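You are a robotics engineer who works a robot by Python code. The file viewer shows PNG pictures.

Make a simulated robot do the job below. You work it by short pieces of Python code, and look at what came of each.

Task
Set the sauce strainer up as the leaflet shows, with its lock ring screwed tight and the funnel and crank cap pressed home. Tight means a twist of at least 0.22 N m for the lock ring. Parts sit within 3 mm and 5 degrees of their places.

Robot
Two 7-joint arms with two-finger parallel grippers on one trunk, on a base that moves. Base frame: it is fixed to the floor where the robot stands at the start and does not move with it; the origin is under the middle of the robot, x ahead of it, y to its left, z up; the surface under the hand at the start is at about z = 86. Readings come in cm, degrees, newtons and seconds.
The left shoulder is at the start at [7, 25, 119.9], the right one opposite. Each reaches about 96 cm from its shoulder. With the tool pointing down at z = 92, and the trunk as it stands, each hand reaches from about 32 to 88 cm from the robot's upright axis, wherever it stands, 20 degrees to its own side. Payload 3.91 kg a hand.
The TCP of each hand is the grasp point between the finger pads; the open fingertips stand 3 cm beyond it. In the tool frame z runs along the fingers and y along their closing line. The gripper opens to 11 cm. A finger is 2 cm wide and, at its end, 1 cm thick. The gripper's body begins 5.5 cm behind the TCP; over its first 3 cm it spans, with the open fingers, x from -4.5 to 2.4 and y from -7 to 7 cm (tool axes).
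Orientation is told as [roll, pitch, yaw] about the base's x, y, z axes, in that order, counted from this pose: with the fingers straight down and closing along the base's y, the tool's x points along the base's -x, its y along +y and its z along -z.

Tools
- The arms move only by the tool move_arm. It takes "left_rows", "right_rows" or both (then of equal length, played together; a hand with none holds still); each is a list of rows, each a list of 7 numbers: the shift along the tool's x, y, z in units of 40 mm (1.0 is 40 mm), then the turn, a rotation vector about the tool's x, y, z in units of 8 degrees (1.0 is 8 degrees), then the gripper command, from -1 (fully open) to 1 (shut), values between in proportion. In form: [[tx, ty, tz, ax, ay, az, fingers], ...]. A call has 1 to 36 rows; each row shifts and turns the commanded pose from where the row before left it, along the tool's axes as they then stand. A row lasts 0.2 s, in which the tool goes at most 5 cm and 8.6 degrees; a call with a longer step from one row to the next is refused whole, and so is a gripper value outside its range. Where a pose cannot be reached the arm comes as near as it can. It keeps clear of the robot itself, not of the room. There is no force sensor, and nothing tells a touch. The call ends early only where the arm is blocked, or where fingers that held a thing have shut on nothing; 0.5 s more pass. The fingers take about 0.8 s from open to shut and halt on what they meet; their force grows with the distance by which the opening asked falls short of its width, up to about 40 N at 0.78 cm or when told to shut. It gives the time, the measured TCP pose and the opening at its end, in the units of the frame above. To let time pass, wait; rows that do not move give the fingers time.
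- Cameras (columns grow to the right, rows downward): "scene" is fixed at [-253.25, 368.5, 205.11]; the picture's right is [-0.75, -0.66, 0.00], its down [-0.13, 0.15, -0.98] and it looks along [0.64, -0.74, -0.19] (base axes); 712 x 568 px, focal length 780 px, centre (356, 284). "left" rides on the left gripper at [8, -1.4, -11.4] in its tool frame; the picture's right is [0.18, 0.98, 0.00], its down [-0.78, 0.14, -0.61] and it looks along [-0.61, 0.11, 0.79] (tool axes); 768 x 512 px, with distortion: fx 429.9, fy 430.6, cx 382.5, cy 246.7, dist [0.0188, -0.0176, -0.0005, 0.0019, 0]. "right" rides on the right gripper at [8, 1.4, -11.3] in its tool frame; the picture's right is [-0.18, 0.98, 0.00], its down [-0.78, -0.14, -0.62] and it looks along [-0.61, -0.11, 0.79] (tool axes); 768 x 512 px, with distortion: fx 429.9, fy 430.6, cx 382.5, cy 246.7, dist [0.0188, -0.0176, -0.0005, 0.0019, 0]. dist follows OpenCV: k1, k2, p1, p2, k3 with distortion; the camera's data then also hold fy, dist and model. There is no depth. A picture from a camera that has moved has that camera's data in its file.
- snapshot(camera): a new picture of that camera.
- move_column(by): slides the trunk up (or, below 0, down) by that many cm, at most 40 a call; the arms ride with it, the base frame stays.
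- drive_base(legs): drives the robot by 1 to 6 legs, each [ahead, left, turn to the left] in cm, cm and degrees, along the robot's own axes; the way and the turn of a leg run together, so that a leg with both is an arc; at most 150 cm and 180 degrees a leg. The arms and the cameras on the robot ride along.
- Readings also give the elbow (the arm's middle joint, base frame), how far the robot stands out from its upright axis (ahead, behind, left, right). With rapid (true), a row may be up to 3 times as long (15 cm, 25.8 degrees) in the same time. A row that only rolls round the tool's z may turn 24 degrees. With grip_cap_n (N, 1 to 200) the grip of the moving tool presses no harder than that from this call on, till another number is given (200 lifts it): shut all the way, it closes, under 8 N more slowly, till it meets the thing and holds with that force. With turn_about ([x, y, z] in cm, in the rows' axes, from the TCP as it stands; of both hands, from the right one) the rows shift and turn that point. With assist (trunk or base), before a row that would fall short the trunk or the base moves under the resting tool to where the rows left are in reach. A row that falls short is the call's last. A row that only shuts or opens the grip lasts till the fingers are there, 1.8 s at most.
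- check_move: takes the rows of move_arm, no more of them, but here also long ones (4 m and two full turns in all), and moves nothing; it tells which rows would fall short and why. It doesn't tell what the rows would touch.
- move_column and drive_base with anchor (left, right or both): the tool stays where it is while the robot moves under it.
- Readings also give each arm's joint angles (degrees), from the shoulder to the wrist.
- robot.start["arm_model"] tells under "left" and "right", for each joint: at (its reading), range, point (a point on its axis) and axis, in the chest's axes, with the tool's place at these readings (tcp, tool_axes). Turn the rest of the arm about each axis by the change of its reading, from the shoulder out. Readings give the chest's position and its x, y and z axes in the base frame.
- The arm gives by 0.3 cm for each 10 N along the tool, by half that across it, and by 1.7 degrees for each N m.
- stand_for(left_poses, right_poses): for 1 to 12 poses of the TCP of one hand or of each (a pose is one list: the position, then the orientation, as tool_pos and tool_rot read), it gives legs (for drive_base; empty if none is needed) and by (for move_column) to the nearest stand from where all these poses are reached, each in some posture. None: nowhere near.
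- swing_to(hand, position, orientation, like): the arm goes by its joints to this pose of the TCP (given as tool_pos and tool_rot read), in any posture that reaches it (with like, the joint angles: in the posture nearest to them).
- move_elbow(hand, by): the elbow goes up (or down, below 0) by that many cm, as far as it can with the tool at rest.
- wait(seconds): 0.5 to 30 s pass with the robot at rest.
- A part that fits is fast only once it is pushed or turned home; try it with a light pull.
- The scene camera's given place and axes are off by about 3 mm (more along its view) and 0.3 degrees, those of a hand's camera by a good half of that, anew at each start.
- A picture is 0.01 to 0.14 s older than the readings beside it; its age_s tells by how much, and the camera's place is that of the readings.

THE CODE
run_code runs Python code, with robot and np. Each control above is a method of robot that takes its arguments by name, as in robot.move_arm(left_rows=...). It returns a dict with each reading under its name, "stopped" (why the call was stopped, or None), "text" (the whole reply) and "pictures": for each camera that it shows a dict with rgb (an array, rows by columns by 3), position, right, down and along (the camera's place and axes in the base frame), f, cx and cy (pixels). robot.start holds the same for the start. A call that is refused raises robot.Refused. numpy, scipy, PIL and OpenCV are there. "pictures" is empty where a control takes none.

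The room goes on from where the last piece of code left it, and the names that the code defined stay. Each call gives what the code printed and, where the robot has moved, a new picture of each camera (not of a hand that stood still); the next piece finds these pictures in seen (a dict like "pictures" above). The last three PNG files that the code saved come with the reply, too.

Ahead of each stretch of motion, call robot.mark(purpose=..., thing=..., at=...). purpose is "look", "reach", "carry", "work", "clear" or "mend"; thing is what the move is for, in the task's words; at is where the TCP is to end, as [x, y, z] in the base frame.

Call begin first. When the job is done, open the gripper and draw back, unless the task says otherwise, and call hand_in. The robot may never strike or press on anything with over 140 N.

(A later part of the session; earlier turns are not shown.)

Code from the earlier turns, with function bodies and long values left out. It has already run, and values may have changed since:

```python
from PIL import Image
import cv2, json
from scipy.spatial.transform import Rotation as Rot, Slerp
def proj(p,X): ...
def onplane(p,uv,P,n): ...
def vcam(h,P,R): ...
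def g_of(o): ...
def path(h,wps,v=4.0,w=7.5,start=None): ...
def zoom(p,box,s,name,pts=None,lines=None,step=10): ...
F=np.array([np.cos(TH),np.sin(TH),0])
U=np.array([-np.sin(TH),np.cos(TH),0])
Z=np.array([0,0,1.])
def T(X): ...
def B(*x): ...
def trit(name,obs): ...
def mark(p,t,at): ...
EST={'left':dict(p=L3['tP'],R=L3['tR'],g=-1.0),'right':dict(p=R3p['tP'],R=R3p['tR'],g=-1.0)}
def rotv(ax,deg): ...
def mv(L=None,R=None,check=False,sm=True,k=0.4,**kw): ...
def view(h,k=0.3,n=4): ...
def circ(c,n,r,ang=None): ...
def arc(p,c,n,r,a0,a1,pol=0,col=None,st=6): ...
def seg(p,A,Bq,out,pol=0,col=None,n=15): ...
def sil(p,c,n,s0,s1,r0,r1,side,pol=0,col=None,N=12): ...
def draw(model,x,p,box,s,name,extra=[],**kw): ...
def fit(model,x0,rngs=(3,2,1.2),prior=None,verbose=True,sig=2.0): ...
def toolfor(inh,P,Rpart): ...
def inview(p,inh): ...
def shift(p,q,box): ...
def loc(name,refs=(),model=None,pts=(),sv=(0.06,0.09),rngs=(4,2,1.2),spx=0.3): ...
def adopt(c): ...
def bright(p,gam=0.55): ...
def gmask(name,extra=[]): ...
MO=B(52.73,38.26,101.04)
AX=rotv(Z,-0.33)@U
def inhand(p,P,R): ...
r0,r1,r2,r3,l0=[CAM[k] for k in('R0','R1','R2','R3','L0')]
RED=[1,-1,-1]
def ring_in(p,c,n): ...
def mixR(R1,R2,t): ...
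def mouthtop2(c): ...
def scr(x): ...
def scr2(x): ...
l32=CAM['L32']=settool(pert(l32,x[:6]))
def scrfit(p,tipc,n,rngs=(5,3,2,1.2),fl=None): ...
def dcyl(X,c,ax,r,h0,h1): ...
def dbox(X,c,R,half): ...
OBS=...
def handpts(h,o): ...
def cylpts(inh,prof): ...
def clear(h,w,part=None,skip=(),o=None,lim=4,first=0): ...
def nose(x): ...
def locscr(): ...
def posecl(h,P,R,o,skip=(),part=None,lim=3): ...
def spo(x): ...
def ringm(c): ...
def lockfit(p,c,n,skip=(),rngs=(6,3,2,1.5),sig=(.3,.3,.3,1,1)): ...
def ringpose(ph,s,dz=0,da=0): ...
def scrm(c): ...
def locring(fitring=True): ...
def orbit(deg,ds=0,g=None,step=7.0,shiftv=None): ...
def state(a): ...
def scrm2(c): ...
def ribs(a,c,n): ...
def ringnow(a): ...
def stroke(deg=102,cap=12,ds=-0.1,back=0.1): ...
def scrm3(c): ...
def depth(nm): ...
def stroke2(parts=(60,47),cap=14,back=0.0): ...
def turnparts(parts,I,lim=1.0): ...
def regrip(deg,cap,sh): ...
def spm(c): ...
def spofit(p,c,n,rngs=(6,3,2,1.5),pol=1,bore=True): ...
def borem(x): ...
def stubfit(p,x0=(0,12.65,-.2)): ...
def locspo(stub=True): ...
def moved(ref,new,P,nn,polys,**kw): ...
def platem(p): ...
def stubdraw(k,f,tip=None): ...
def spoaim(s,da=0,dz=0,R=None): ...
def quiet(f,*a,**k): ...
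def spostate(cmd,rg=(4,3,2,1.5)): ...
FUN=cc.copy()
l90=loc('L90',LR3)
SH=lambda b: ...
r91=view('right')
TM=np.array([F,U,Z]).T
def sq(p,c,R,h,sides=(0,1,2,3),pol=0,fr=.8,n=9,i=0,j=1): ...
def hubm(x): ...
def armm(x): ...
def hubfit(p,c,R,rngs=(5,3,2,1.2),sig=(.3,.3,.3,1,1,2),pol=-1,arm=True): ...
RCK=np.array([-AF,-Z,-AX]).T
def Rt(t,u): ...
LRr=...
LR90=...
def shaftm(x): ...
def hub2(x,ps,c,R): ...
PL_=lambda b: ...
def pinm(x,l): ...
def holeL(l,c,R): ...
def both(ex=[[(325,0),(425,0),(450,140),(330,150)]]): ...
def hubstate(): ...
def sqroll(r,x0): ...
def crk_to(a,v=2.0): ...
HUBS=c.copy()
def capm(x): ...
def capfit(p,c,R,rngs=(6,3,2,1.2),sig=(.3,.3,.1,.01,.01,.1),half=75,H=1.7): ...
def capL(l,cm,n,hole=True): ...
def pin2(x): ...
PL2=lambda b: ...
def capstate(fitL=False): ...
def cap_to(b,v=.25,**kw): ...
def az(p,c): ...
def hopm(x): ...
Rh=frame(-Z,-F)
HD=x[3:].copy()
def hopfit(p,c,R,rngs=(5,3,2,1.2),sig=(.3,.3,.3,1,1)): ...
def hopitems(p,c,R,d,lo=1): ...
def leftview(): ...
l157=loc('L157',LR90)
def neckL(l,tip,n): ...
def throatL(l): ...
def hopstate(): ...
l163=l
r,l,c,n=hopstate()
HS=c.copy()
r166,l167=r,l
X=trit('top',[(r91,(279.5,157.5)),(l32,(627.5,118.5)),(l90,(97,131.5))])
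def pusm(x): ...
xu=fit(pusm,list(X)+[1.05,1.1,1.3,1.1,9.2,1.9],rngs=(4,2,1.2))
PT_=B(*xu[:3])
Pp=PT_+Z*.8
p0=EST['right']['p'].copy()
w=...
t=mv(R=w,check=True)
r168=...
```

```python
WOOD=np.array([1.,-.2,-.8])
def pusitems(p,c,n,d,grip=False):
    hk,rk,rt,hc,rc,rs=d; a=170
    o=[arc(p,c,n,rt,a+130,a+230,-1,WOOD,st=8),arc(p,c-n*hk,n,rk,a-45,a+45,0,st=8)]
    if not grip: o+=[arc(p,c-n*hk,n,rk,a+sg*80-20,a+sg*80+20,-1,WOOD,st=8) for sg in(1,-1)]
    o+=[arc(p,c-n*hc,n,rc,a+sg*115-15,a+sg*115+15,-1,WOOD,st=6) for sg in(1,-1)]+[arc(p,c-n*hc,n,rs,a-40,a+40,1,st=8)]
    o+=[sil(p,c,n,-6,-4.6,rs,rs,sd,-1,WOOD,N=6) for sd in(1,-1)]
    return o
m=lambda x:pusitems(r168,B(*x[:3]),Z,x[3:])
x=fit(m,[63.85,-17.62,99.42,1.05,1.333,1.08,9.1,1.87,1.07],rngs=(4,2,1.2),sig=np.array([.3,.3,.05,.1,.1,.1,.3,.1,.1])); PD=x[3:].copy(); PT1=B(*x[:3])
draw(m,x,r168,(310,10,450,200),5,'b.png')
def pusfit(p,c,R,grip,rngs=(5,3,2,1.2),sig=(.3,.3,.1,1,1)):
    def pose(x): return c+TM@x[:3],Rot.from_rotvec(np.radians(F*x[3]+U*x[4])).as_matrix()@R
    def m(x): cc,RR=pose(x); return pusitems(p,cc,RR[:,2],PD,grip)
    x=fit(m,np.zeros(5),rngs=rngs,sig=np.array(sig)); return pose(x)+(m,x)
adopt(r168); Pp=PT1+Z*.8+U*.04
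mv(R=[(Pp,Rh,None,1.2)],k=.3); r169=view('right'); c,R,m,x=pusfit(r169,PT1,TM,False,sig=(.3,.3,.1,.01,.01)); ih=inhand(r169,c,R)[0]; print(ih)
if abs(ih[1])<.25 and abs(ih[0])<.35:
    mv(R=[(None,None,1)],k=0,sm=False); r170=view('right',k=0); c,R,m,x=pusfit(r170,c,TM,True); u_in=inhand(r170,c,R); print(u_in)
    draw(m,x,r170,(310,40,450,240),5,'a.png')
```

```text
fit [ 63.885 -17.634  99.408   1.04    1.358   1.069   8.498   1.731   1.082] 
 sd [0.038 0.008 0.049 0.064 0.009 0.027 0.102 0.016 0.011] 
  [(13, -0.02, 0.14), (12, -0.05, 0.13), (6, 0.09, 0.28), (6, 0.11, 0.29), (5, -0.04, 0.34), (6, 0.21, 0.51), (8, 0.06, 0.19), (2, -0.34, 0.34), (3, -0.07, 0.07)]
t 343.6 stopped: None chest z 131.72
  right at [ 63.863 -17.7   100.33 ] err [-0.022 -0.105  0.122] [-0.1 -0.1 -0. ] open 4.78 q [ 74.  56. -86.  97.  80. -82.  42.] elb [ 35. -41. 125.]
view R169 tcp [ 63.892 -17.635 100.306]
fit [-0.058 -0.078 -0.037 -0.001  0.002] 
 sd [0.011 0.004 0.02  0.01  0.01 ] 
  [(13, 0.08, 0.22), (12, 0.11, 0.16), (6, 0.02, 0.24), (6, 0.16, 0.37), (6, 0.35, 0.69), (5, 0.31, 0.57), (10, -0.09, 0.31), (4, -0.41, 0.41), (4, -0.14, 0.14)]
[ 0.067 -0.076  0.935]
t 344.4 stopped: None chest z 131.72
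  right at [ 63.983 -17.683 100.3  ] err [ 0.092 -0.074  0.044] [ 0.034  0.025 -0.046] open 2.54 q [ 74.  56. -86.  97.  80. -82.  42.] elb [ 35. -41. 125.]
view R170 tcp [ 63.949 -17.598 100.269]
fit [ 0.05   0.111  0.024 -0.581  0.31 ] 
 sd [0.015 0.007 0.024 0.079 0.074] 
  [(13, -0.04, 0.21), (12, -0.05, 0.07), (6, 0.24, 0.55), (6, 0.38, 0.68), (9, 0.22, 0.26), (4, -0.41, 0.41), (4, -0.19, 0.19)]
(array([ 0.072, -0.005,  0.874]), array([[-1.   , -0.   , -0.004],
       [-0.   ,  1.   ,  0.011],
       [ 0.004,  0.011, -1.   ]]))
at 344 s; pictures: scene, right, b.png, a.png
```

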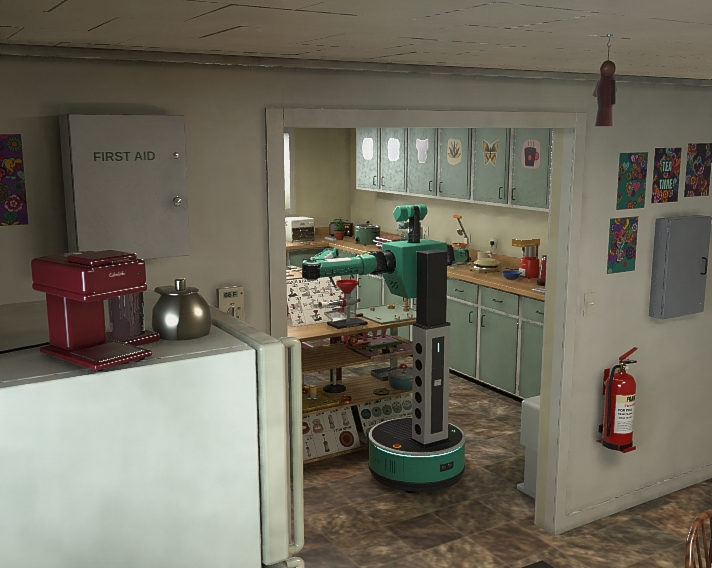

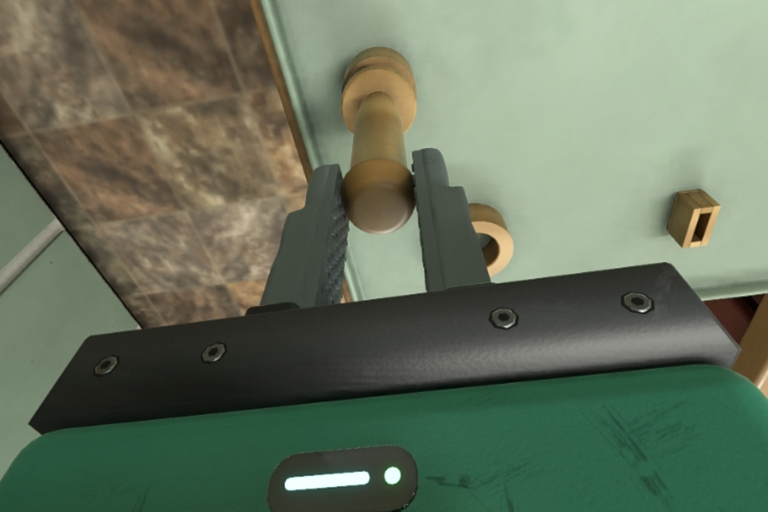

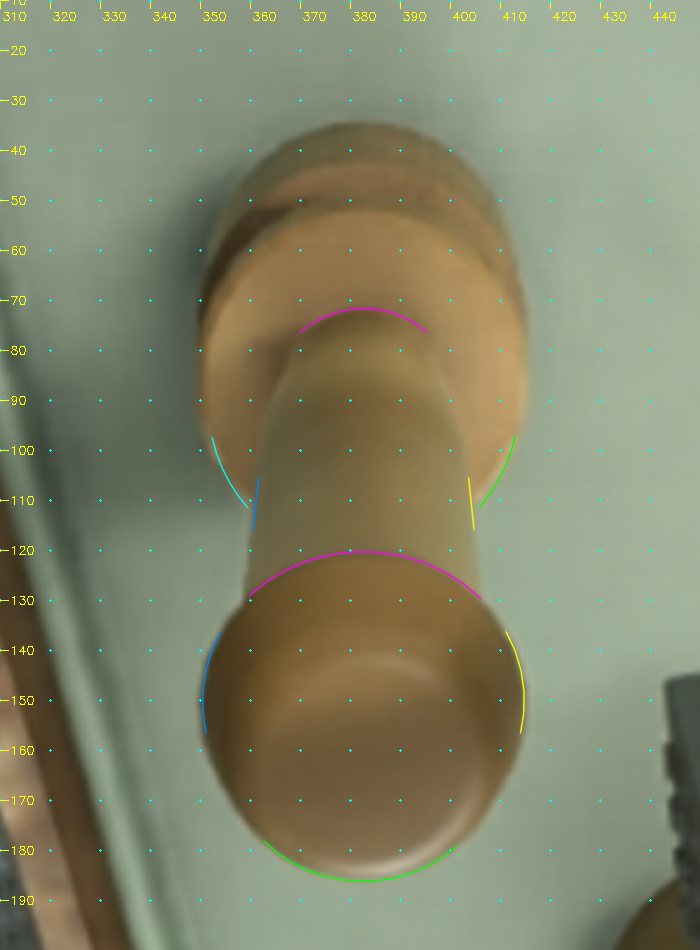

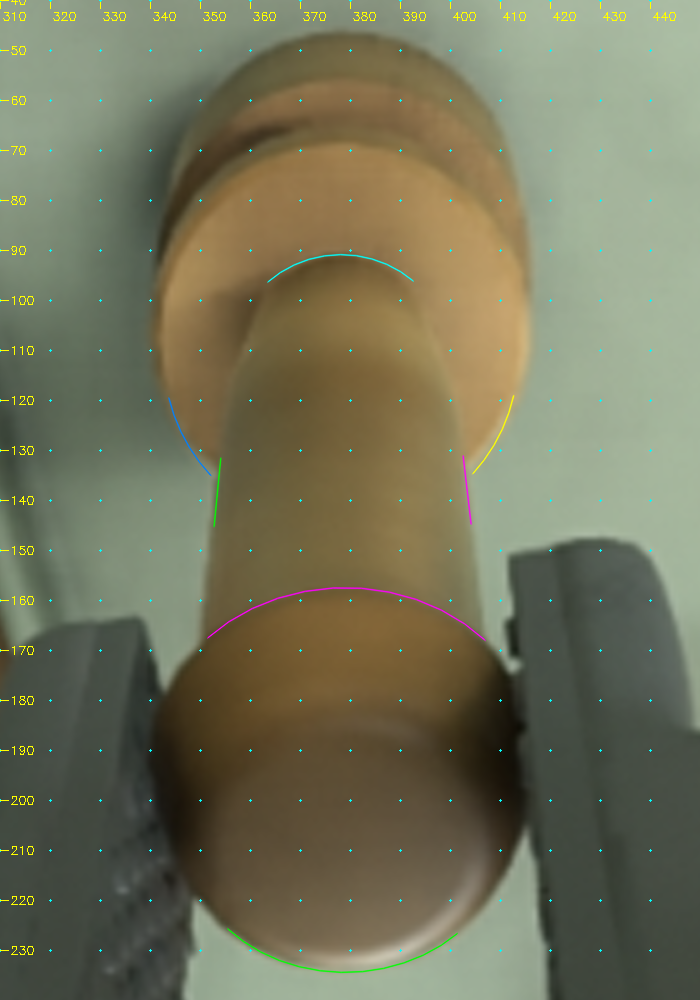

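```python
def pusitems(p,c,n,d,grip=False):
    hk,rk,rt,hc,rc,rs=d; a=170
    o=[arc(p,c,n,rt,a+130,a+230,0,st=8),arc(p,c-n*hk,n,rk,a-45,a+45,0,st=8)]
    if not grip: o+=[arc(p,c-n*hk,n,rk,a+sg*80-20,a+sg*80+20,0,st=8) for sg in(1,-1)]
    o+=[arc(p,c-n*hc,n,rc,a-60,a+60,-1,st=6),arc(p,c-n*hc,n,rs,a-40,a+40,1,st=8)]+[arc(p,c-n*(hc+.1),n,rc+.06,a+sg*112-15,a+sg*112+15,0,st=6) for sg in(1,-1)]
    return o
m=lambda x:pusitems(r169,B(*x[:3]),Z,x[3:])
x=fit(m,[63.83,-17.71,99.39,1.04,1.35,1.07,9.1,1.83,.95],rngs=(3,2,1.2),sig=np.array([.3,.3,.05,.1,.1,.1,.3,.1,.1])); PD=x[3:].copy(); c=B(*x[:3])
c,R,m,x=pusfit(r170,c,TM,True); u_in=inhand(r170,c,R); print(u_in)
del OBS['stomper']
pp=np.vstack([circ(u_in[0]-u_in[1][:,2]*h,u_in[1][:,2],r_,np.arange(0,360,45)) for h,r_ in((1,1.35),(5,1.1),(9.4,1.9),(12.9,1.2))])
p0=EST['right']['p'].copy(); Pv=B(T(HS)[0],T(HS)[1],129.2)
w=[(p0+Z*3.2,None,1,.9),(p0+Z*10+U*3,None,1,2.5),(B(56,12,127),Rh,1,3.5),(B(53.2,24,129.4),Rh,1,3),(Pv-U*2,Rh,1,2.2),(Pv-Z*1.5,Rh,1,1.3),(Pv-Z*5.2,Rh,1,1.3)]
OBS['hopper']=lambda X:np.linalg.norm(X[:,None]-np.vstack([circ(HS-Z*h,Z,r_) for h,r_ in((0,6.6),(1,6.6),(2,6.6),(3.6,5.1),(5.3,3.6),(6.9,2.1))])[None],axis=2).min(1)
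clear('right',w,part=pp,o=2.6,first=4); t=mv(R=w,check=True)
X=EST['left']['p']+handpts('left',11)@EST['left']['R'].T
for z in (129,123,117.5): Y=B(52.75,34.8,z)+handpts('right',5)@Rh.T; print('to left hand',np.linalg.norm(X[:,None]-Y[None],axis=2).min())
```

```text
fit [ 63.78  -17.707  99.389   0.936   1.361   1.09    9.229   1.855   0.829] 
 sd [0.044 0.009 0.049 0.056 0.009 0.029 0.097 0.012 0.01 ] 
  [(13, 0.03, 0.23), (12, -0.05, 0.12), (6, 0.18, 0.3), (6, -0.02, 0.06), (17, -0.05, 0.07), (11, 0.05, 0.07), (5, -0.19, 0.44), (6, 0.22, 0.25)]
fit [ 0.016  0.111  0.074 -0.565  0.047] 
 sd [0.014 0.008 0.025 0.059 0.056] 
  [(12, 0.05, 0.19), (12, 0.03, 0.09), (17, 0.08, 0.09), (11, -0.05, 0.05), (4, -0.46, 0.46), (6, -0.05, 0.29)]
(array([0.153, 0.001, 0.807]), array([[-1.  , -0.  ,  0.  ],
       [-0.  ,  1.  ,  0.01],
       [-0.  ,  0.01, -1.  ]]))
34 rows; near: {('part', 'column'): (3.7, 33, [0.5, 1.0, 13.7]), ('part', 'table'): (3.6, 4, [0.5, 1.0, 13.7]), ('part', 'hopper'): (1.8, 25, [0.7, -1.2, 13.7])}
34 rows: every row is in reach
to left hand 7.7286832446077085
to left hand 4.462017888827903
to left hand 2.4952459343176727
at 344 s; pictures: scene
```

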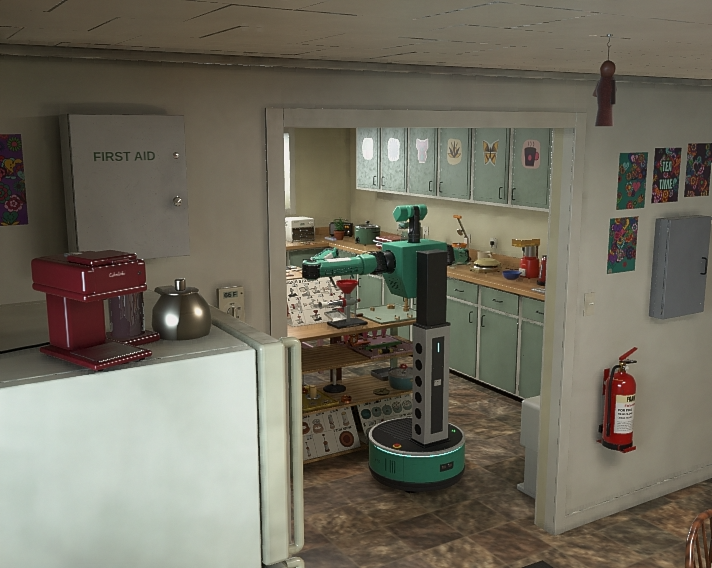

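```python
best=None
for yw in (20,35,50,70,90):
    Ry=rotv(Z,yw)@Rh; d=min(np.linalg.norm(X[:,None]-(B(52.75,34.8,z)+handpts('right',5)@Ry.T)[None],axis=2).min() for z in(129,125,121,117.5)); print(yw,round(d,1))
    if best is None or d>best[0]+.3: best=(d,yw)
Ry=rotv(Z,best[1])@Rh
w=[(p0+Z*3.2,None,1,.9),(p0+Z*10+U*3,None,1,2.5),(B(56,12,127),mixR(Rh,Ry,.7),1,3.5),(B(53.2,24,129.4),Ry,1,3),(Pv-U*2,Ry,1,2.2),(Pv-Z*1.5,Ry,1,1.3),(Pv-Z*5.2,Ry,1,1.3)]
t=mv(R=w,check=True); t2=mv(R=w+[(Pv-Z*12,Ry,1)],check=True)
def pusitems(p,c,n,d,grip=True):
    hk,rk,rt,hc,rc,rs=d; a=round(az(p,p['tP']))
    o=[arc(p,c,n,rt,a+130,a+230,0,st=8),arc(p,c-n*hk,n,rk,a-45,a+45,0,st=8)]
    if not grip: o+=[arc(p,c-n*hk,n,rk,a+sg*80-20,a+sg*80+20,0,st=8) for sg in(1,-1)]
    o+=[arc(p,c-n*hc,n,rc,a-60,a+60,-1,st=6),arc(p,c-n*hc,n,rs,a-40,a+40,1,st=8)]+[arc(p,c-n*(hc+.1),n,rc+.06,a+sg*112-15,a+sg*112+15,0,st=6) for sg in(1,-1)]
    return o
if best[0]>3.5 and 'every row' in t and 'every row' in t2:
    mark('carry','pusher',Pv-Z*11.7); mv(R=w,k=.6); r171=view('right')
    c,R,m,x=pusfit(r171,*inview(r171,u_in),True); u_in1=inhand(r171,c,R); print(u_in1)
    draw(m,x,r171,(300,0,460,240),4.2,'a.png',extra=[circ(HS-Z*HD[2],Z,HD[3]),circ(HS-Z*HD[2],Z,HD[4]),circ(c-R[:,2]*12.9,R[:,2],1.15)])
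```

```text
20 4.4
35 3.9
50 4.2
70 4.1
90 3.0
34 rows: every row is in reach
36 rows: every row is in reach
t 352.1 stopped: None chest z 131.86
  right at [ 52.902  34.775 123.94 ] err [ 0.116 -0.086 -0.06 ] [-0.094 -0.034  0.   ] open 2.52 q [102.  -6. -86.  82. 101. -94.  70.] elb [ 50.  -3. 140.]
view R171 tcp [ 52.88   34.799 123.997]
fit [ 0.018 -0.006 -0.015  0.019  0.088] 
 sd [0.014 0.007 0.024 0.058 0.058] 
  [(13, 0.2, 0.2), (12, 0.06, 0.13), (19, -0.05, 0.08), (11, 0.08, 0.08), (6, -0.49, 0.49), (6, -0.49, 0.49)]
(array([ 0.138, -0.01 ,  0.821]), array([[-1.   , -0.   , -0.001],
       [-0.   ,  1.   ,  0.01 ],
       [ 0.001,  0.01 , -1.   ]]))
at 352 s; pictures: scene, right, a.png
```

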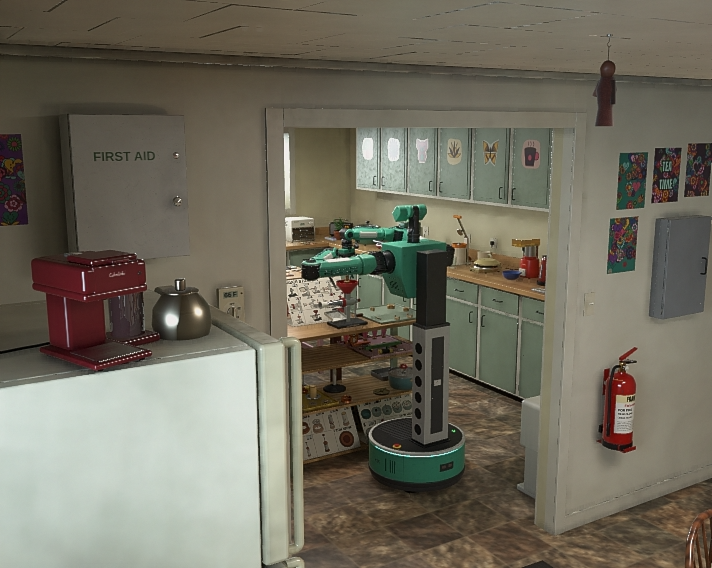

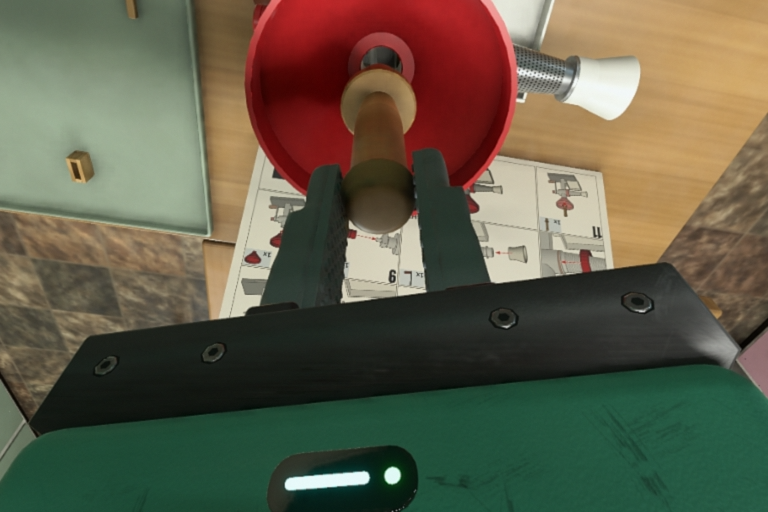

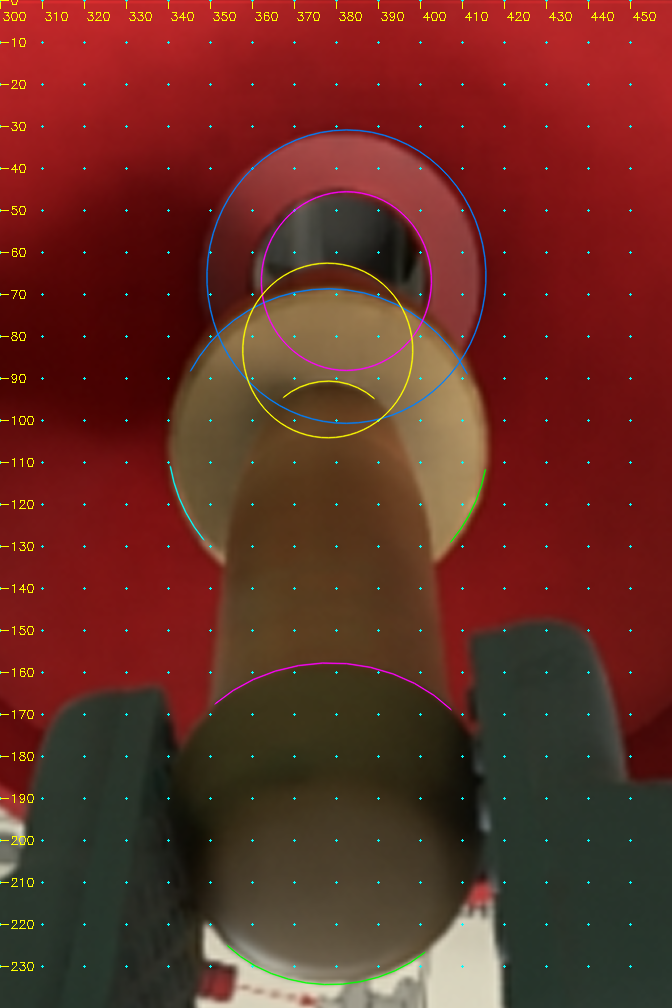

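```python
def hop2(p,wh=80,wf=90):
    ro,ri,hf,rh,rf,hi,hn=HD; a=round(az(p,HS))
    def m(x):
        c=HS+TM@x; o=[arc(p,c,Z,ro,a+sg*110-35,a+sg*110+35,-1,RED,st=5) for sg in(1,-1)]+[arc(p,c,Z,ri,a+sg*110-35,a+sg*110+35,1,st=5) for sg in(1,-1)]
        return o+([arc(p,c-Z*hf,Z,rh,a-wh,a+wh,1,RED,st=8)] if wh else [])+([arc(p,c-Z*hf,Z,rf,a-wf,a+wf,-1,st=8)] if wf else [])
    x=fit(m,np.zeros(3),rngs=(4,2,1.2),sig=.4); return HS+TM@x,m,x
hc_,m,x=hop2(r171); print('foot vs hole',T(c-R[:,2]*12.9-(hc_-Z*HD[2])))
u_in=u_in1; Rv=rotv(Z,best[1])@TM
adopt(r171); Pq,Rq=toolfor(u_in,hc_+Z*(-HD[2]+12.9+.55),Rv)
mv(R=[(Pq,Rq,1,.8)],k=0)
def pusstate(wh=60,wf=70):
    r=quiet(view,'right',k=0); c,R,m,x=quiet(pusfit,r,*inview(r,u_in),True,rngs=(3,2,1.2)); h,m2,x2=quiet(hop2,r,wh,wf); n=R[:,2]
    print(r['name'],'foot vs hole',T(c-n*12.9-(h-Z*HD[2])),'tilt',np.degrees(T(n)[:2]),'inhand',x,'hop',x2,'lag',T(r['tP']-(h-hc_)-EST['right']['p']))
    draw(m,x,r,(300,20,460,240),4.5,'a.png',extra=[it[1] for it in m2(x2)]); return r,c,n,h
r,c,n,h=pusstate(wh=0)
```

```text
fit [ 0.06  -0.087  0.021] 
 sd [0.005 0.003 0.01 ] 
  [(12, 0.19, 0.19), (12, -0.12, 0.18), (13, 0.07, 0.19), (12, -0.06, 0.19), (21, -0.05, 0.31), (23, 0.06, 0.07)]
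foot vs hole [-0.054 -0.164  3.322]
t 353.6 stopped: None chest z 131.85
  right at [ 53.026  34.782 121.38 ] err [ 0.052 -0.041  0.155] [ 0.027  0.066 -0.125] open 2.52 q [ 99.  -5. -87.  83.  99. -92.  70.] elb [ 51.  -3. 138.]
R172 foot vs hole [ 0.005 -0.015  0.591] tilt [0.092 0.055] inhand [-0.011  0.01   0.02  -0.067 -0.03 ] hop [ 0.015 -0.1    0.116] lag [ 0.038 -0.014  0.02 ]
at 354 s; pictures: scene, right, a.png
```

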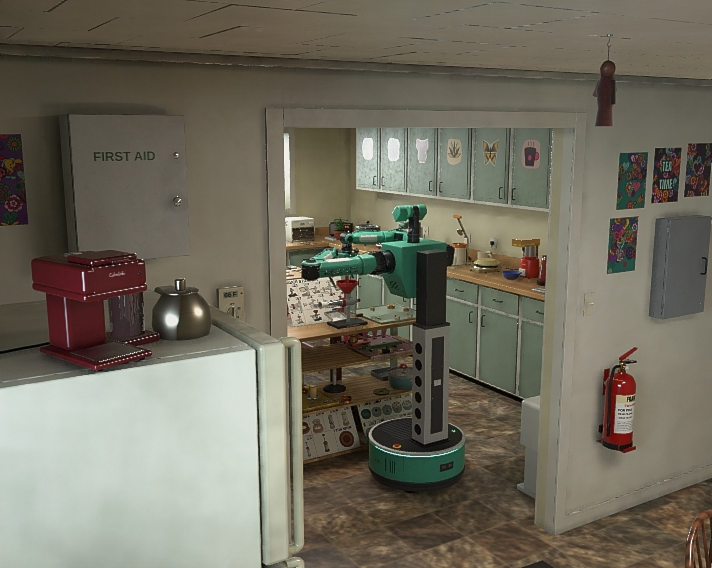

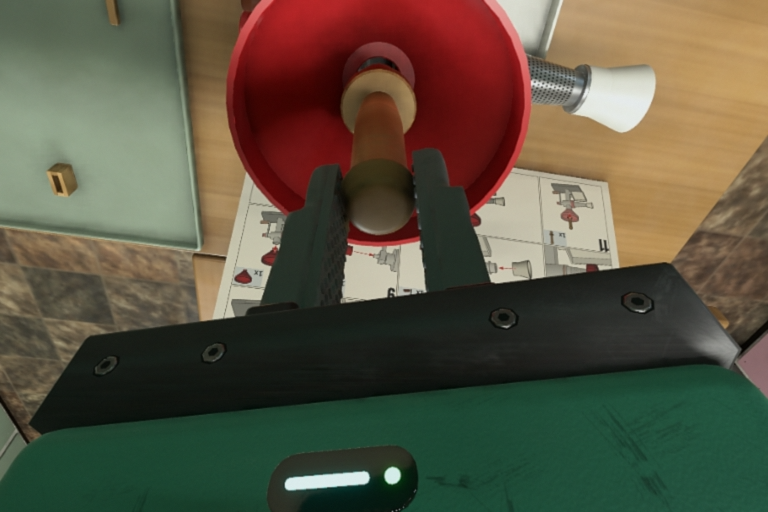

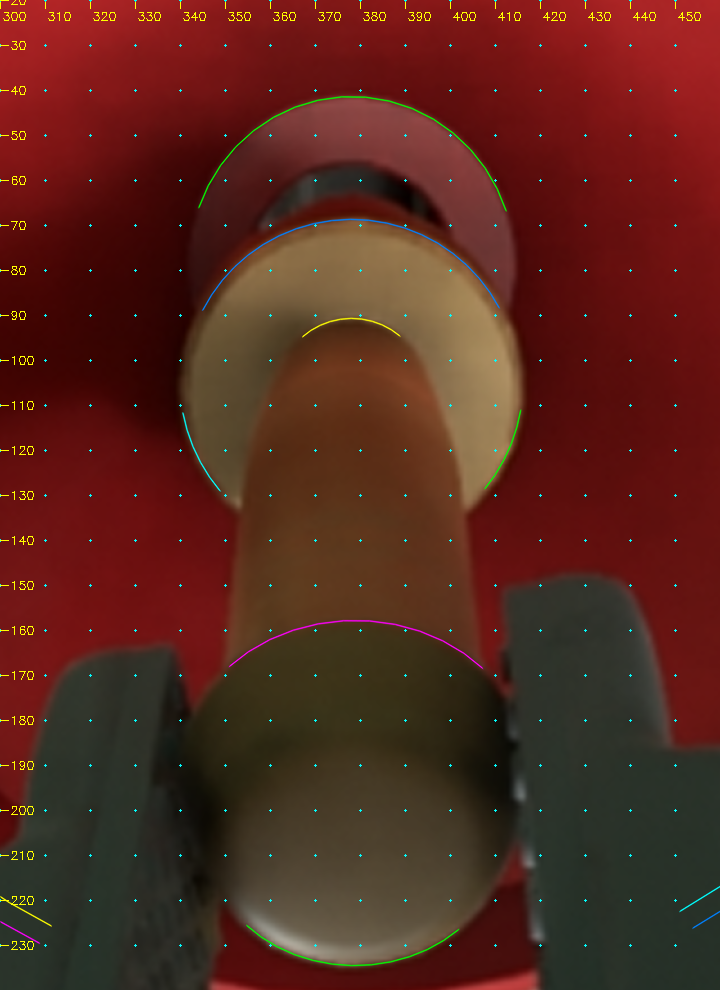

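```python
p0=EST['right']['p'].copy(); dep=lambda:T(c-n*12.9-(h-Z*HD[2]))[2]
mv(R=[(p0-Z*1.15,None,1,.3)],k=0); r,c,n,h=pusstate(wh=0,wf=60)
if dep()<-.42:
    mv(R=[(p0-Z*3.2,None,1,.6),(p0-Z*3.75,None,1,.2)],k=0); r,c,n,h=pusstate(wh=0,wf=0)
```

```text
t 355.1 stopped: None chest z 131.86
  right at [ 52.922  34.812 120.13 ] err [-0.052 -0.01   0.055] [ 0.087  0.194 -0.125] open 2.52 q [ 98.  -5. -88.  83.  98. -91.  70.] elb [ 51.  -3. 138.]
R173 foot vs hole [-0.027 -0.002 -0.564] tilt [ 0.143 -0.024] inhand [-0.013  0.012  0.021 -0.06  -0.04 ] hop [-0.041  0.019  0.053] lag [ 0.021 -0.021  0.014]
t 357.2 stopped: None chest z 131.86
  right at [ 52.943  34.913 117.75 ] err [-0.031  0.09   0.275] [ 0.061 -0.028 -0.125] open 2.52 q [ 96.  -5. -90.  84.  96. -90.  70.] elb [ 51.  -3. 136.]
R174 foot vs hole [-0.005  0.055 -3.04 ] tilt [-0.113  0.003] inhand [-0.003  0.015  0.    -0.024 -0.067] hop [0.041 0.064 0.118] lag [-0.027  0.04   0.16 ]
at 357 s; pictures: scene, right, a.png
```

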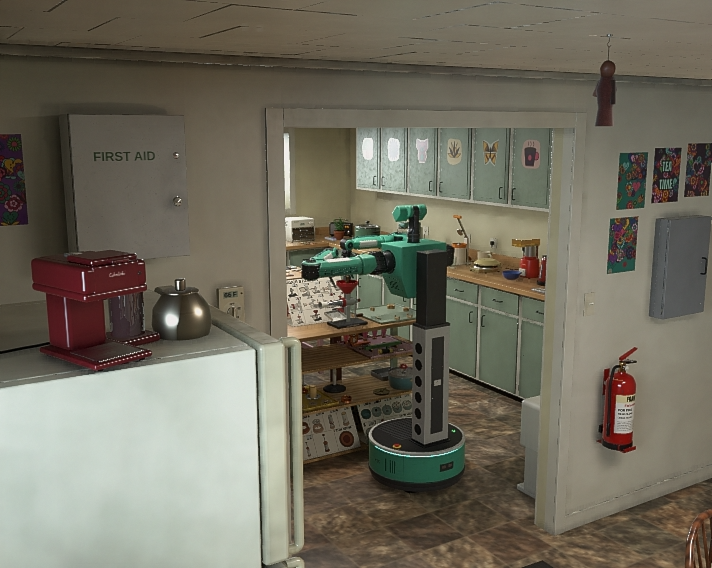

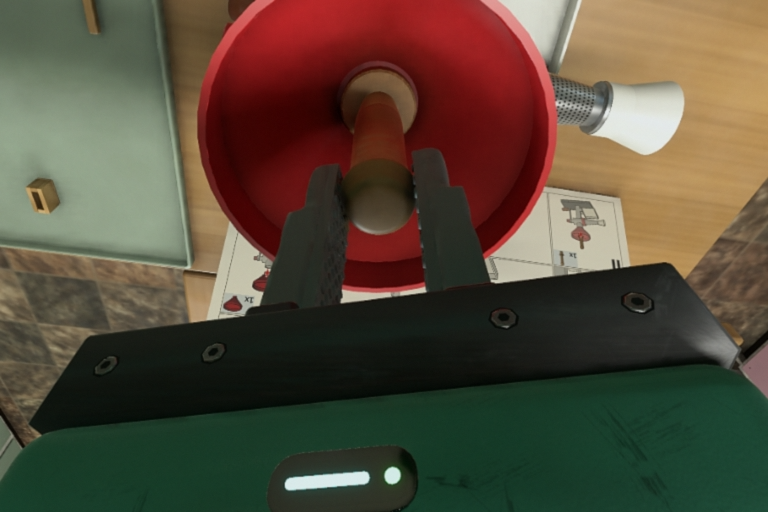

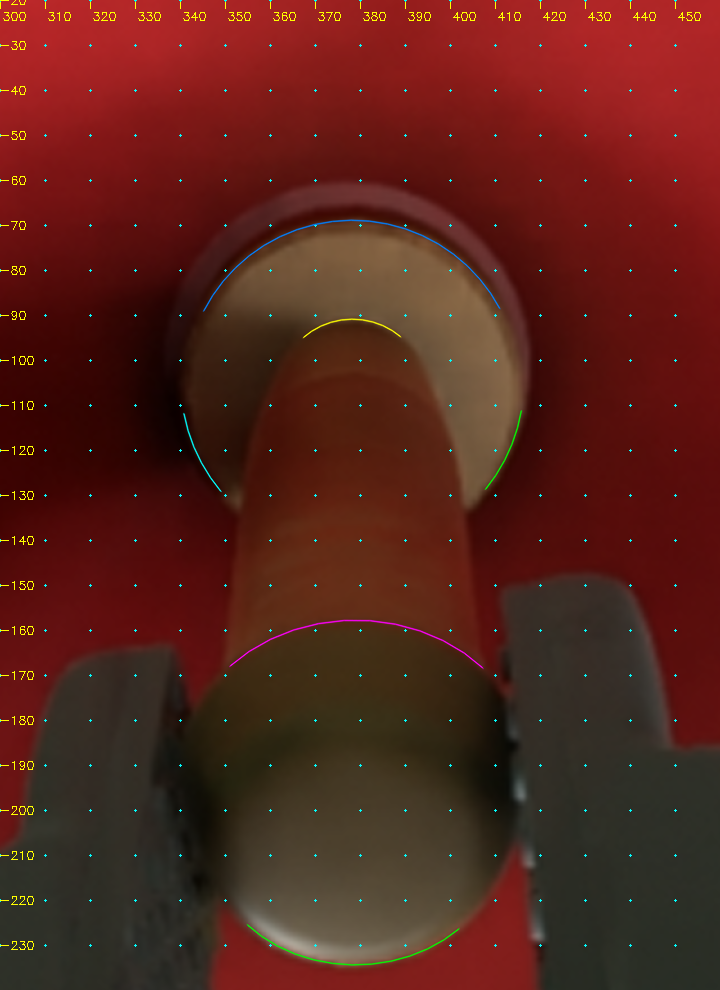

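```python
Pend=B(45,14,124)
mark('clear','pusher',Pend)
mv(R=[(p0-Z*3.62,None,g_of(6))],k=0,sm=False); r,c,n,h=pusstate(wh=0,wf=0); r175=r
OBS['stomper']=lambda X:dcyl(X,c,Z,1.4,-9,0)
Re=rotv(Z,42)@rotv(U,-12)@Rh
p1=EST['right']['p'].copy()
w=[(p1+Z*4.5,None,None,1.5),(p1+Z*6.5-U*6-F*1,mixR(EST['right']['R'],Re,.25),g_of(8.5),2.5),(Pend,Re,-1,3)]
clear('right',w,first=3); t=mv(R=w,check=True)
print('to left hand',min(np.linalg.norm(X[:,None]-(p+handpts('right',(1-g)*5.5)@R.T)[None],axis=2).min() for p,R,g in path('right',w,start=EST['right'])))
print(proj(vcam('right',Pend,Re),[c,HS,FUN,PL2(25.7),B(52.7,23,91),B(52.7,45,93)]).round())
if 'every row' in t and np.abs(np.degrees(T(n)[:2])).max()<2:
    mv(R=w,k=.6); r176=view('right'); l177=leftview(); l177=loc('L177',LR90)
    Image.fromarray(cv2.resize(r176['rgb'][:340],None,fx=2,fy=2,interpolation=cv2.INTER_CUBIC)[::-1,::-1]).save('b.png'); Image.fromarray(cv2.resize(l177['rgb'][:340],None,fx=2,fy=2,interpolation=cv2.INTER_CUBIC)[::-1,::-1]).save('c.png')
```

```text
t 357.9 stopped: None chest z 131.85
  right at [ 52.958  34.866 117.74 ] err [-0.016  0.043  0.135] [-0.067  0.032 -0.025] open 6.02 q [ 96.  -5. -90.  84.  96. -90.  70.] elb [ 51.  -3. 136.]
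R175 foot vs hole [-0.012  0.044 -3.025] tilt [-0.091  0.079] inhand [-0.024  0.066  0.032 -0.    -0.11 ] hop [0.038 0.061 0.123] lag [-0.007 -0.003  0.013]
14 rows; near: {('hand', 'stomper'): (2.3, 3, [0.0, 3.1, 3.0])}
14 rows: every row is in reach
to left hand 5.010461411247948
[[562. 314.]
 [549. 280.]
 [629. 236.]
 [439. 134.]
 [406.  64.]
 [558. 163.]]
t 361.1 stopped: None chest z 131.81
  right at [ 44.771  13.903 124.11 ] err [-0.229 -0.097  0.11 ] [0.218 0.197 0.162] open 10.87 q [101.  28. -81. 128.  96. -89.  60.] elb [ 48. -26. 139.]
view R176 tcp [ 44.824  13.952 124.11 ]
L90 37 tracks {'L177': 37}
loc L177 [-0.025  0.003  0.017 -0.004 -0.058  0.004] rms 0.05162505587805156 
 tcp [ 41.322  44.854 118.147] vs aim [-0.012  0.257 -0.05 ] [-0.226  0.039 -0.014]
at 361 s; pictures: scene, right, a.png, b.png, c.png
```

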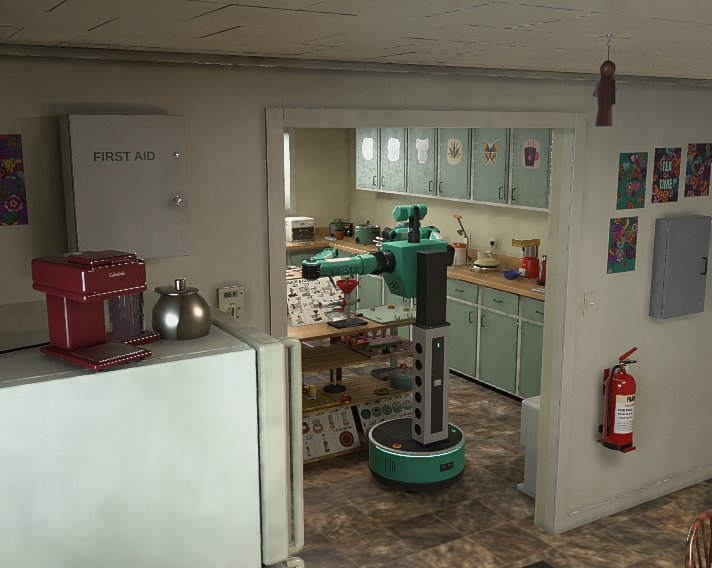

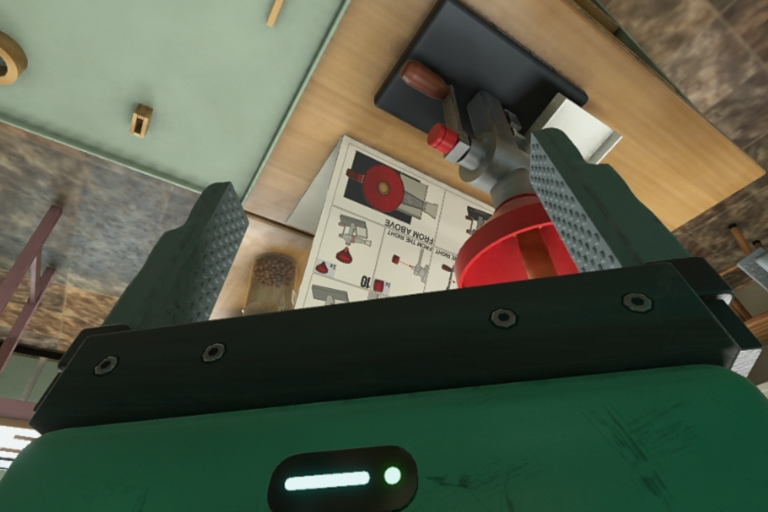

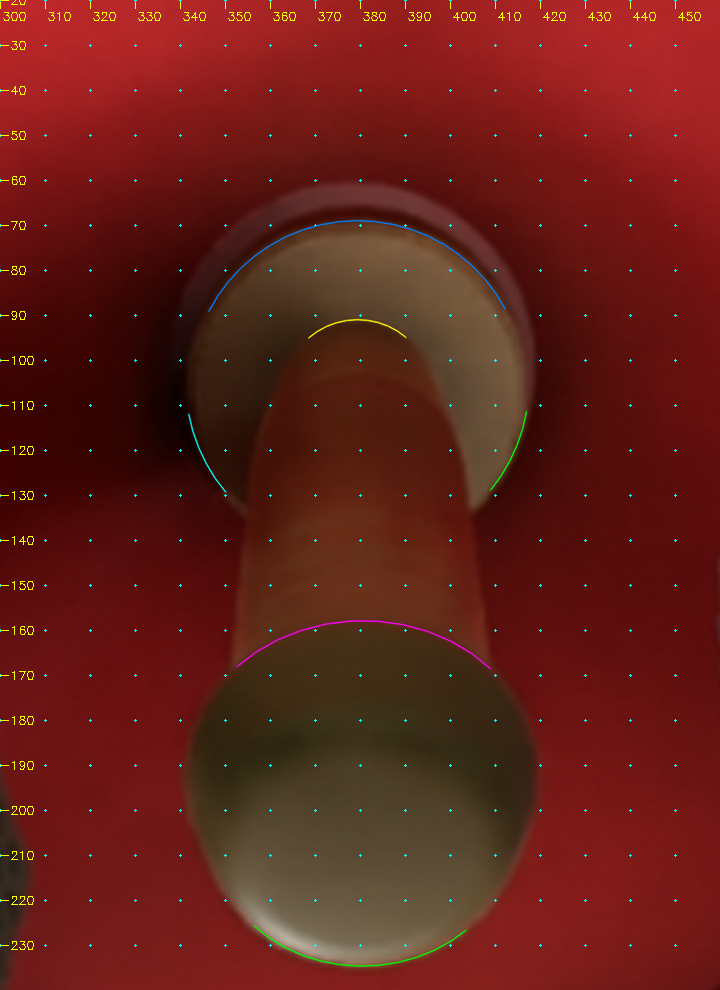

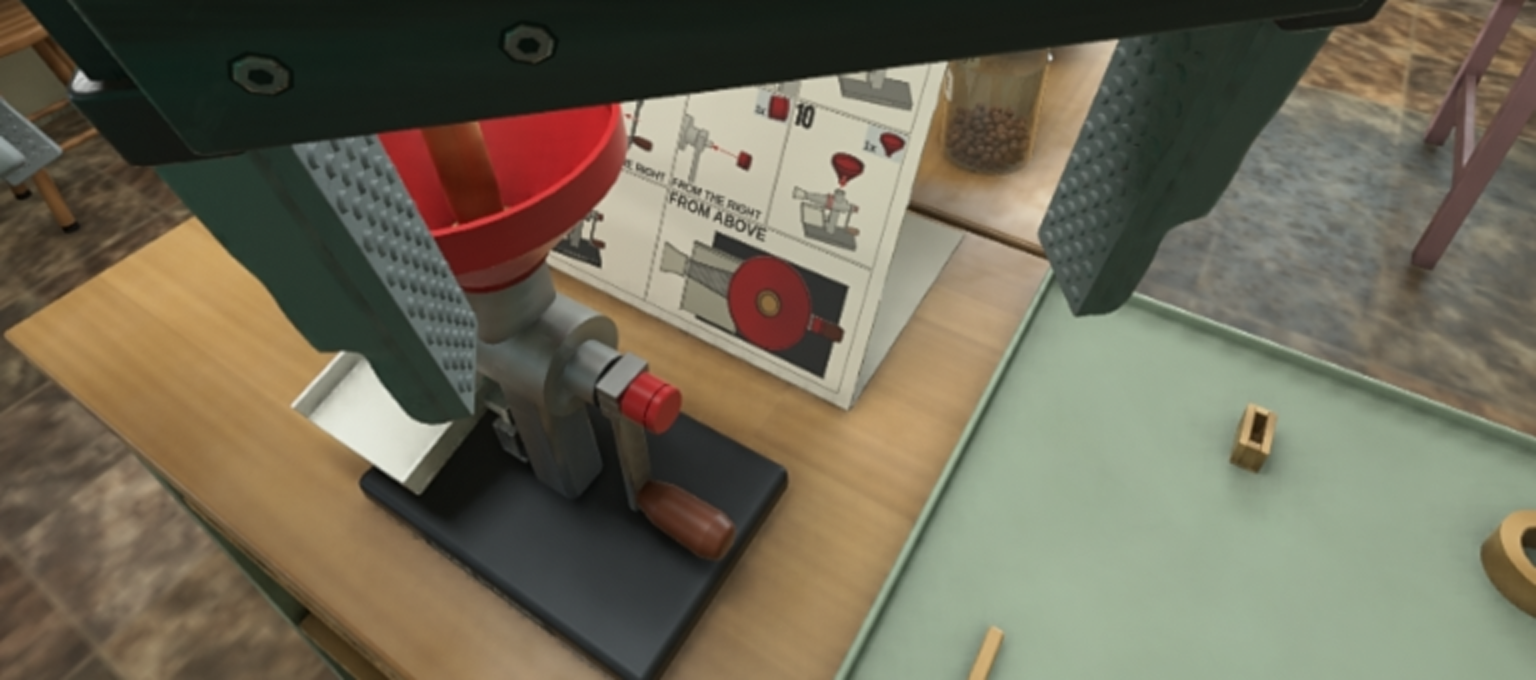

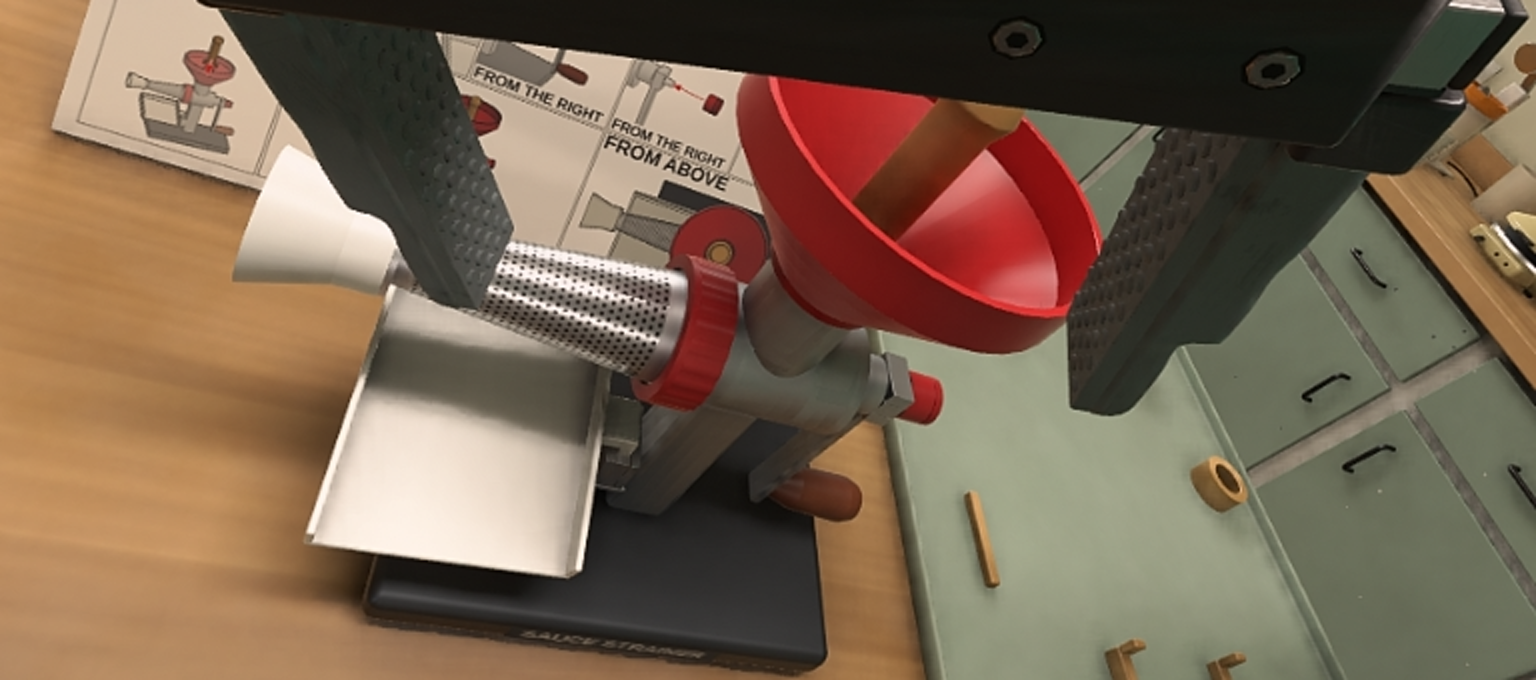

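```python
def drift(a,b,X,w=14):
    qa,qb=proj(a,X)[0],proj(b,X)[0]; s=shift(a,b,(int(qa[0])-w,int(qa[1])-w,int(qa[0])+w,int(qa[1])+w)); return np.round((s[:2]-(qb-qa))*np.linalg.norm(a['position']-X)/430,3),s[2]
print('funnel',drift(l90,l177,onplane(l90,(645,205),FUN,F)))
print('ring',drift(l90,l177,onplane(l90,(432,150),MO,F)))
print('pan',drift(l90,l177,onplane(l90,(610,72),B(0,0,92),Z)),drift(l90,l177,onplane(l90,(484,58),B(0,0,92),Z)))
print('cap',drift(l157,l177,PL2(26.2),10),'crank end',drift(l157,l177,B(52.67,28.6,90.6),12))
print('hopper',drift(l167,l177,onplane(l167,(385,250),HS,F)))
def hubF(x):
    R=Rot.from_rotvec(np.radians(F*x[3]+U*x[4])).as_matrix()@RCK; cc=HUBS+TM@x[:3]; ci=cc-R[:,2]*1.2; o=[]
    for p in(l177,r176): o+=[seg(p,q+R@[-.9,-1.11,0],q+R@[.9,-1.11,0],R[:,2],0,n=10) for q in(cc,ci)]+[seg(p,cc+R@[sx*1.1,-1.1,-.15],cc+R@[sx*1.1,-1.1,-1.05],sx*R[:,0],0,n=6) for sx in(1,-1)]
    o+=[seg(l177,ci+R@[-.72,6,.02],ci+R@[-.72,10.3,.02],-R[:,0],0,n=15),seg(r176,ci+R@[-.72,5,.38],ci+R@[-.72,8.5,.38],-R[:,0],0,n=15),seg(r176,ci+R@[.72,3,.02],ci+R@[.72,10,.02],R[:,0],0,n=20)]
    return o
gmask('R176'); r176=loc('R176',LRr)
x=fit(hubF,[0,-.1,0,1.5,0],rngs=(2,1.2),sig=np.array([.2,.2,.2,3,3]))
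draw(hubF,x,r176,(395,50,525,200),7,'a.png',extra=[circ(SH(28.98),AX,1.25),circ(PL2(25.81),AX,1.1)]); zoom(bright(l177,.75),(285,70,500,235),5,'b.png',step=50)
```

```text
funnel (array([-0.011,  0.024]), np.float64(1.0))
ring (array([-0.047,  0.011]), np.float64(0.9))
pan (array([0.029, 0.016]), np.float64(1.0)) (array([0.019, 0.007]), np.float64(0.99))
cap (array([ 0.01 , -0.015]), np.float64(0.89)) crank end (array([0.026, 0.003]), np.float64(0.99))
hopper (array([0.042, 0.027]), np.float64(1.0))
L3 14 tracks {'R176': 14}
L16 15 tracks {'R176': 15}
loc R176 [ 0.035  0.004 -0.041 -0.047  0.09   0.017] rms 0.11620327312761196 
 tcp [ 44.777  13.988 124.15 ] vs aim [-0.09   0.029  0.071] [0.134 0.06  0.074]
fit [ 0.074 -0.071  0.02   3.092 -0.643] 
 sd [0.01  0.007 0.009 0.148 0.137] 
  [(10, 0.09, 0.18), (10, -0.06, 0.12), (6, -0.36, 0.36), (6, -0.21, 0.21), (10, 0.14, 0.14), (10, -0.08, 0.08), (6, -0.08, 0.08), (6, -0.53, 0.53), (3, 0.16, 0.16), 0, (20, -0.01, 0.06)]
at 361 s; pictures: a.png, b.png
```

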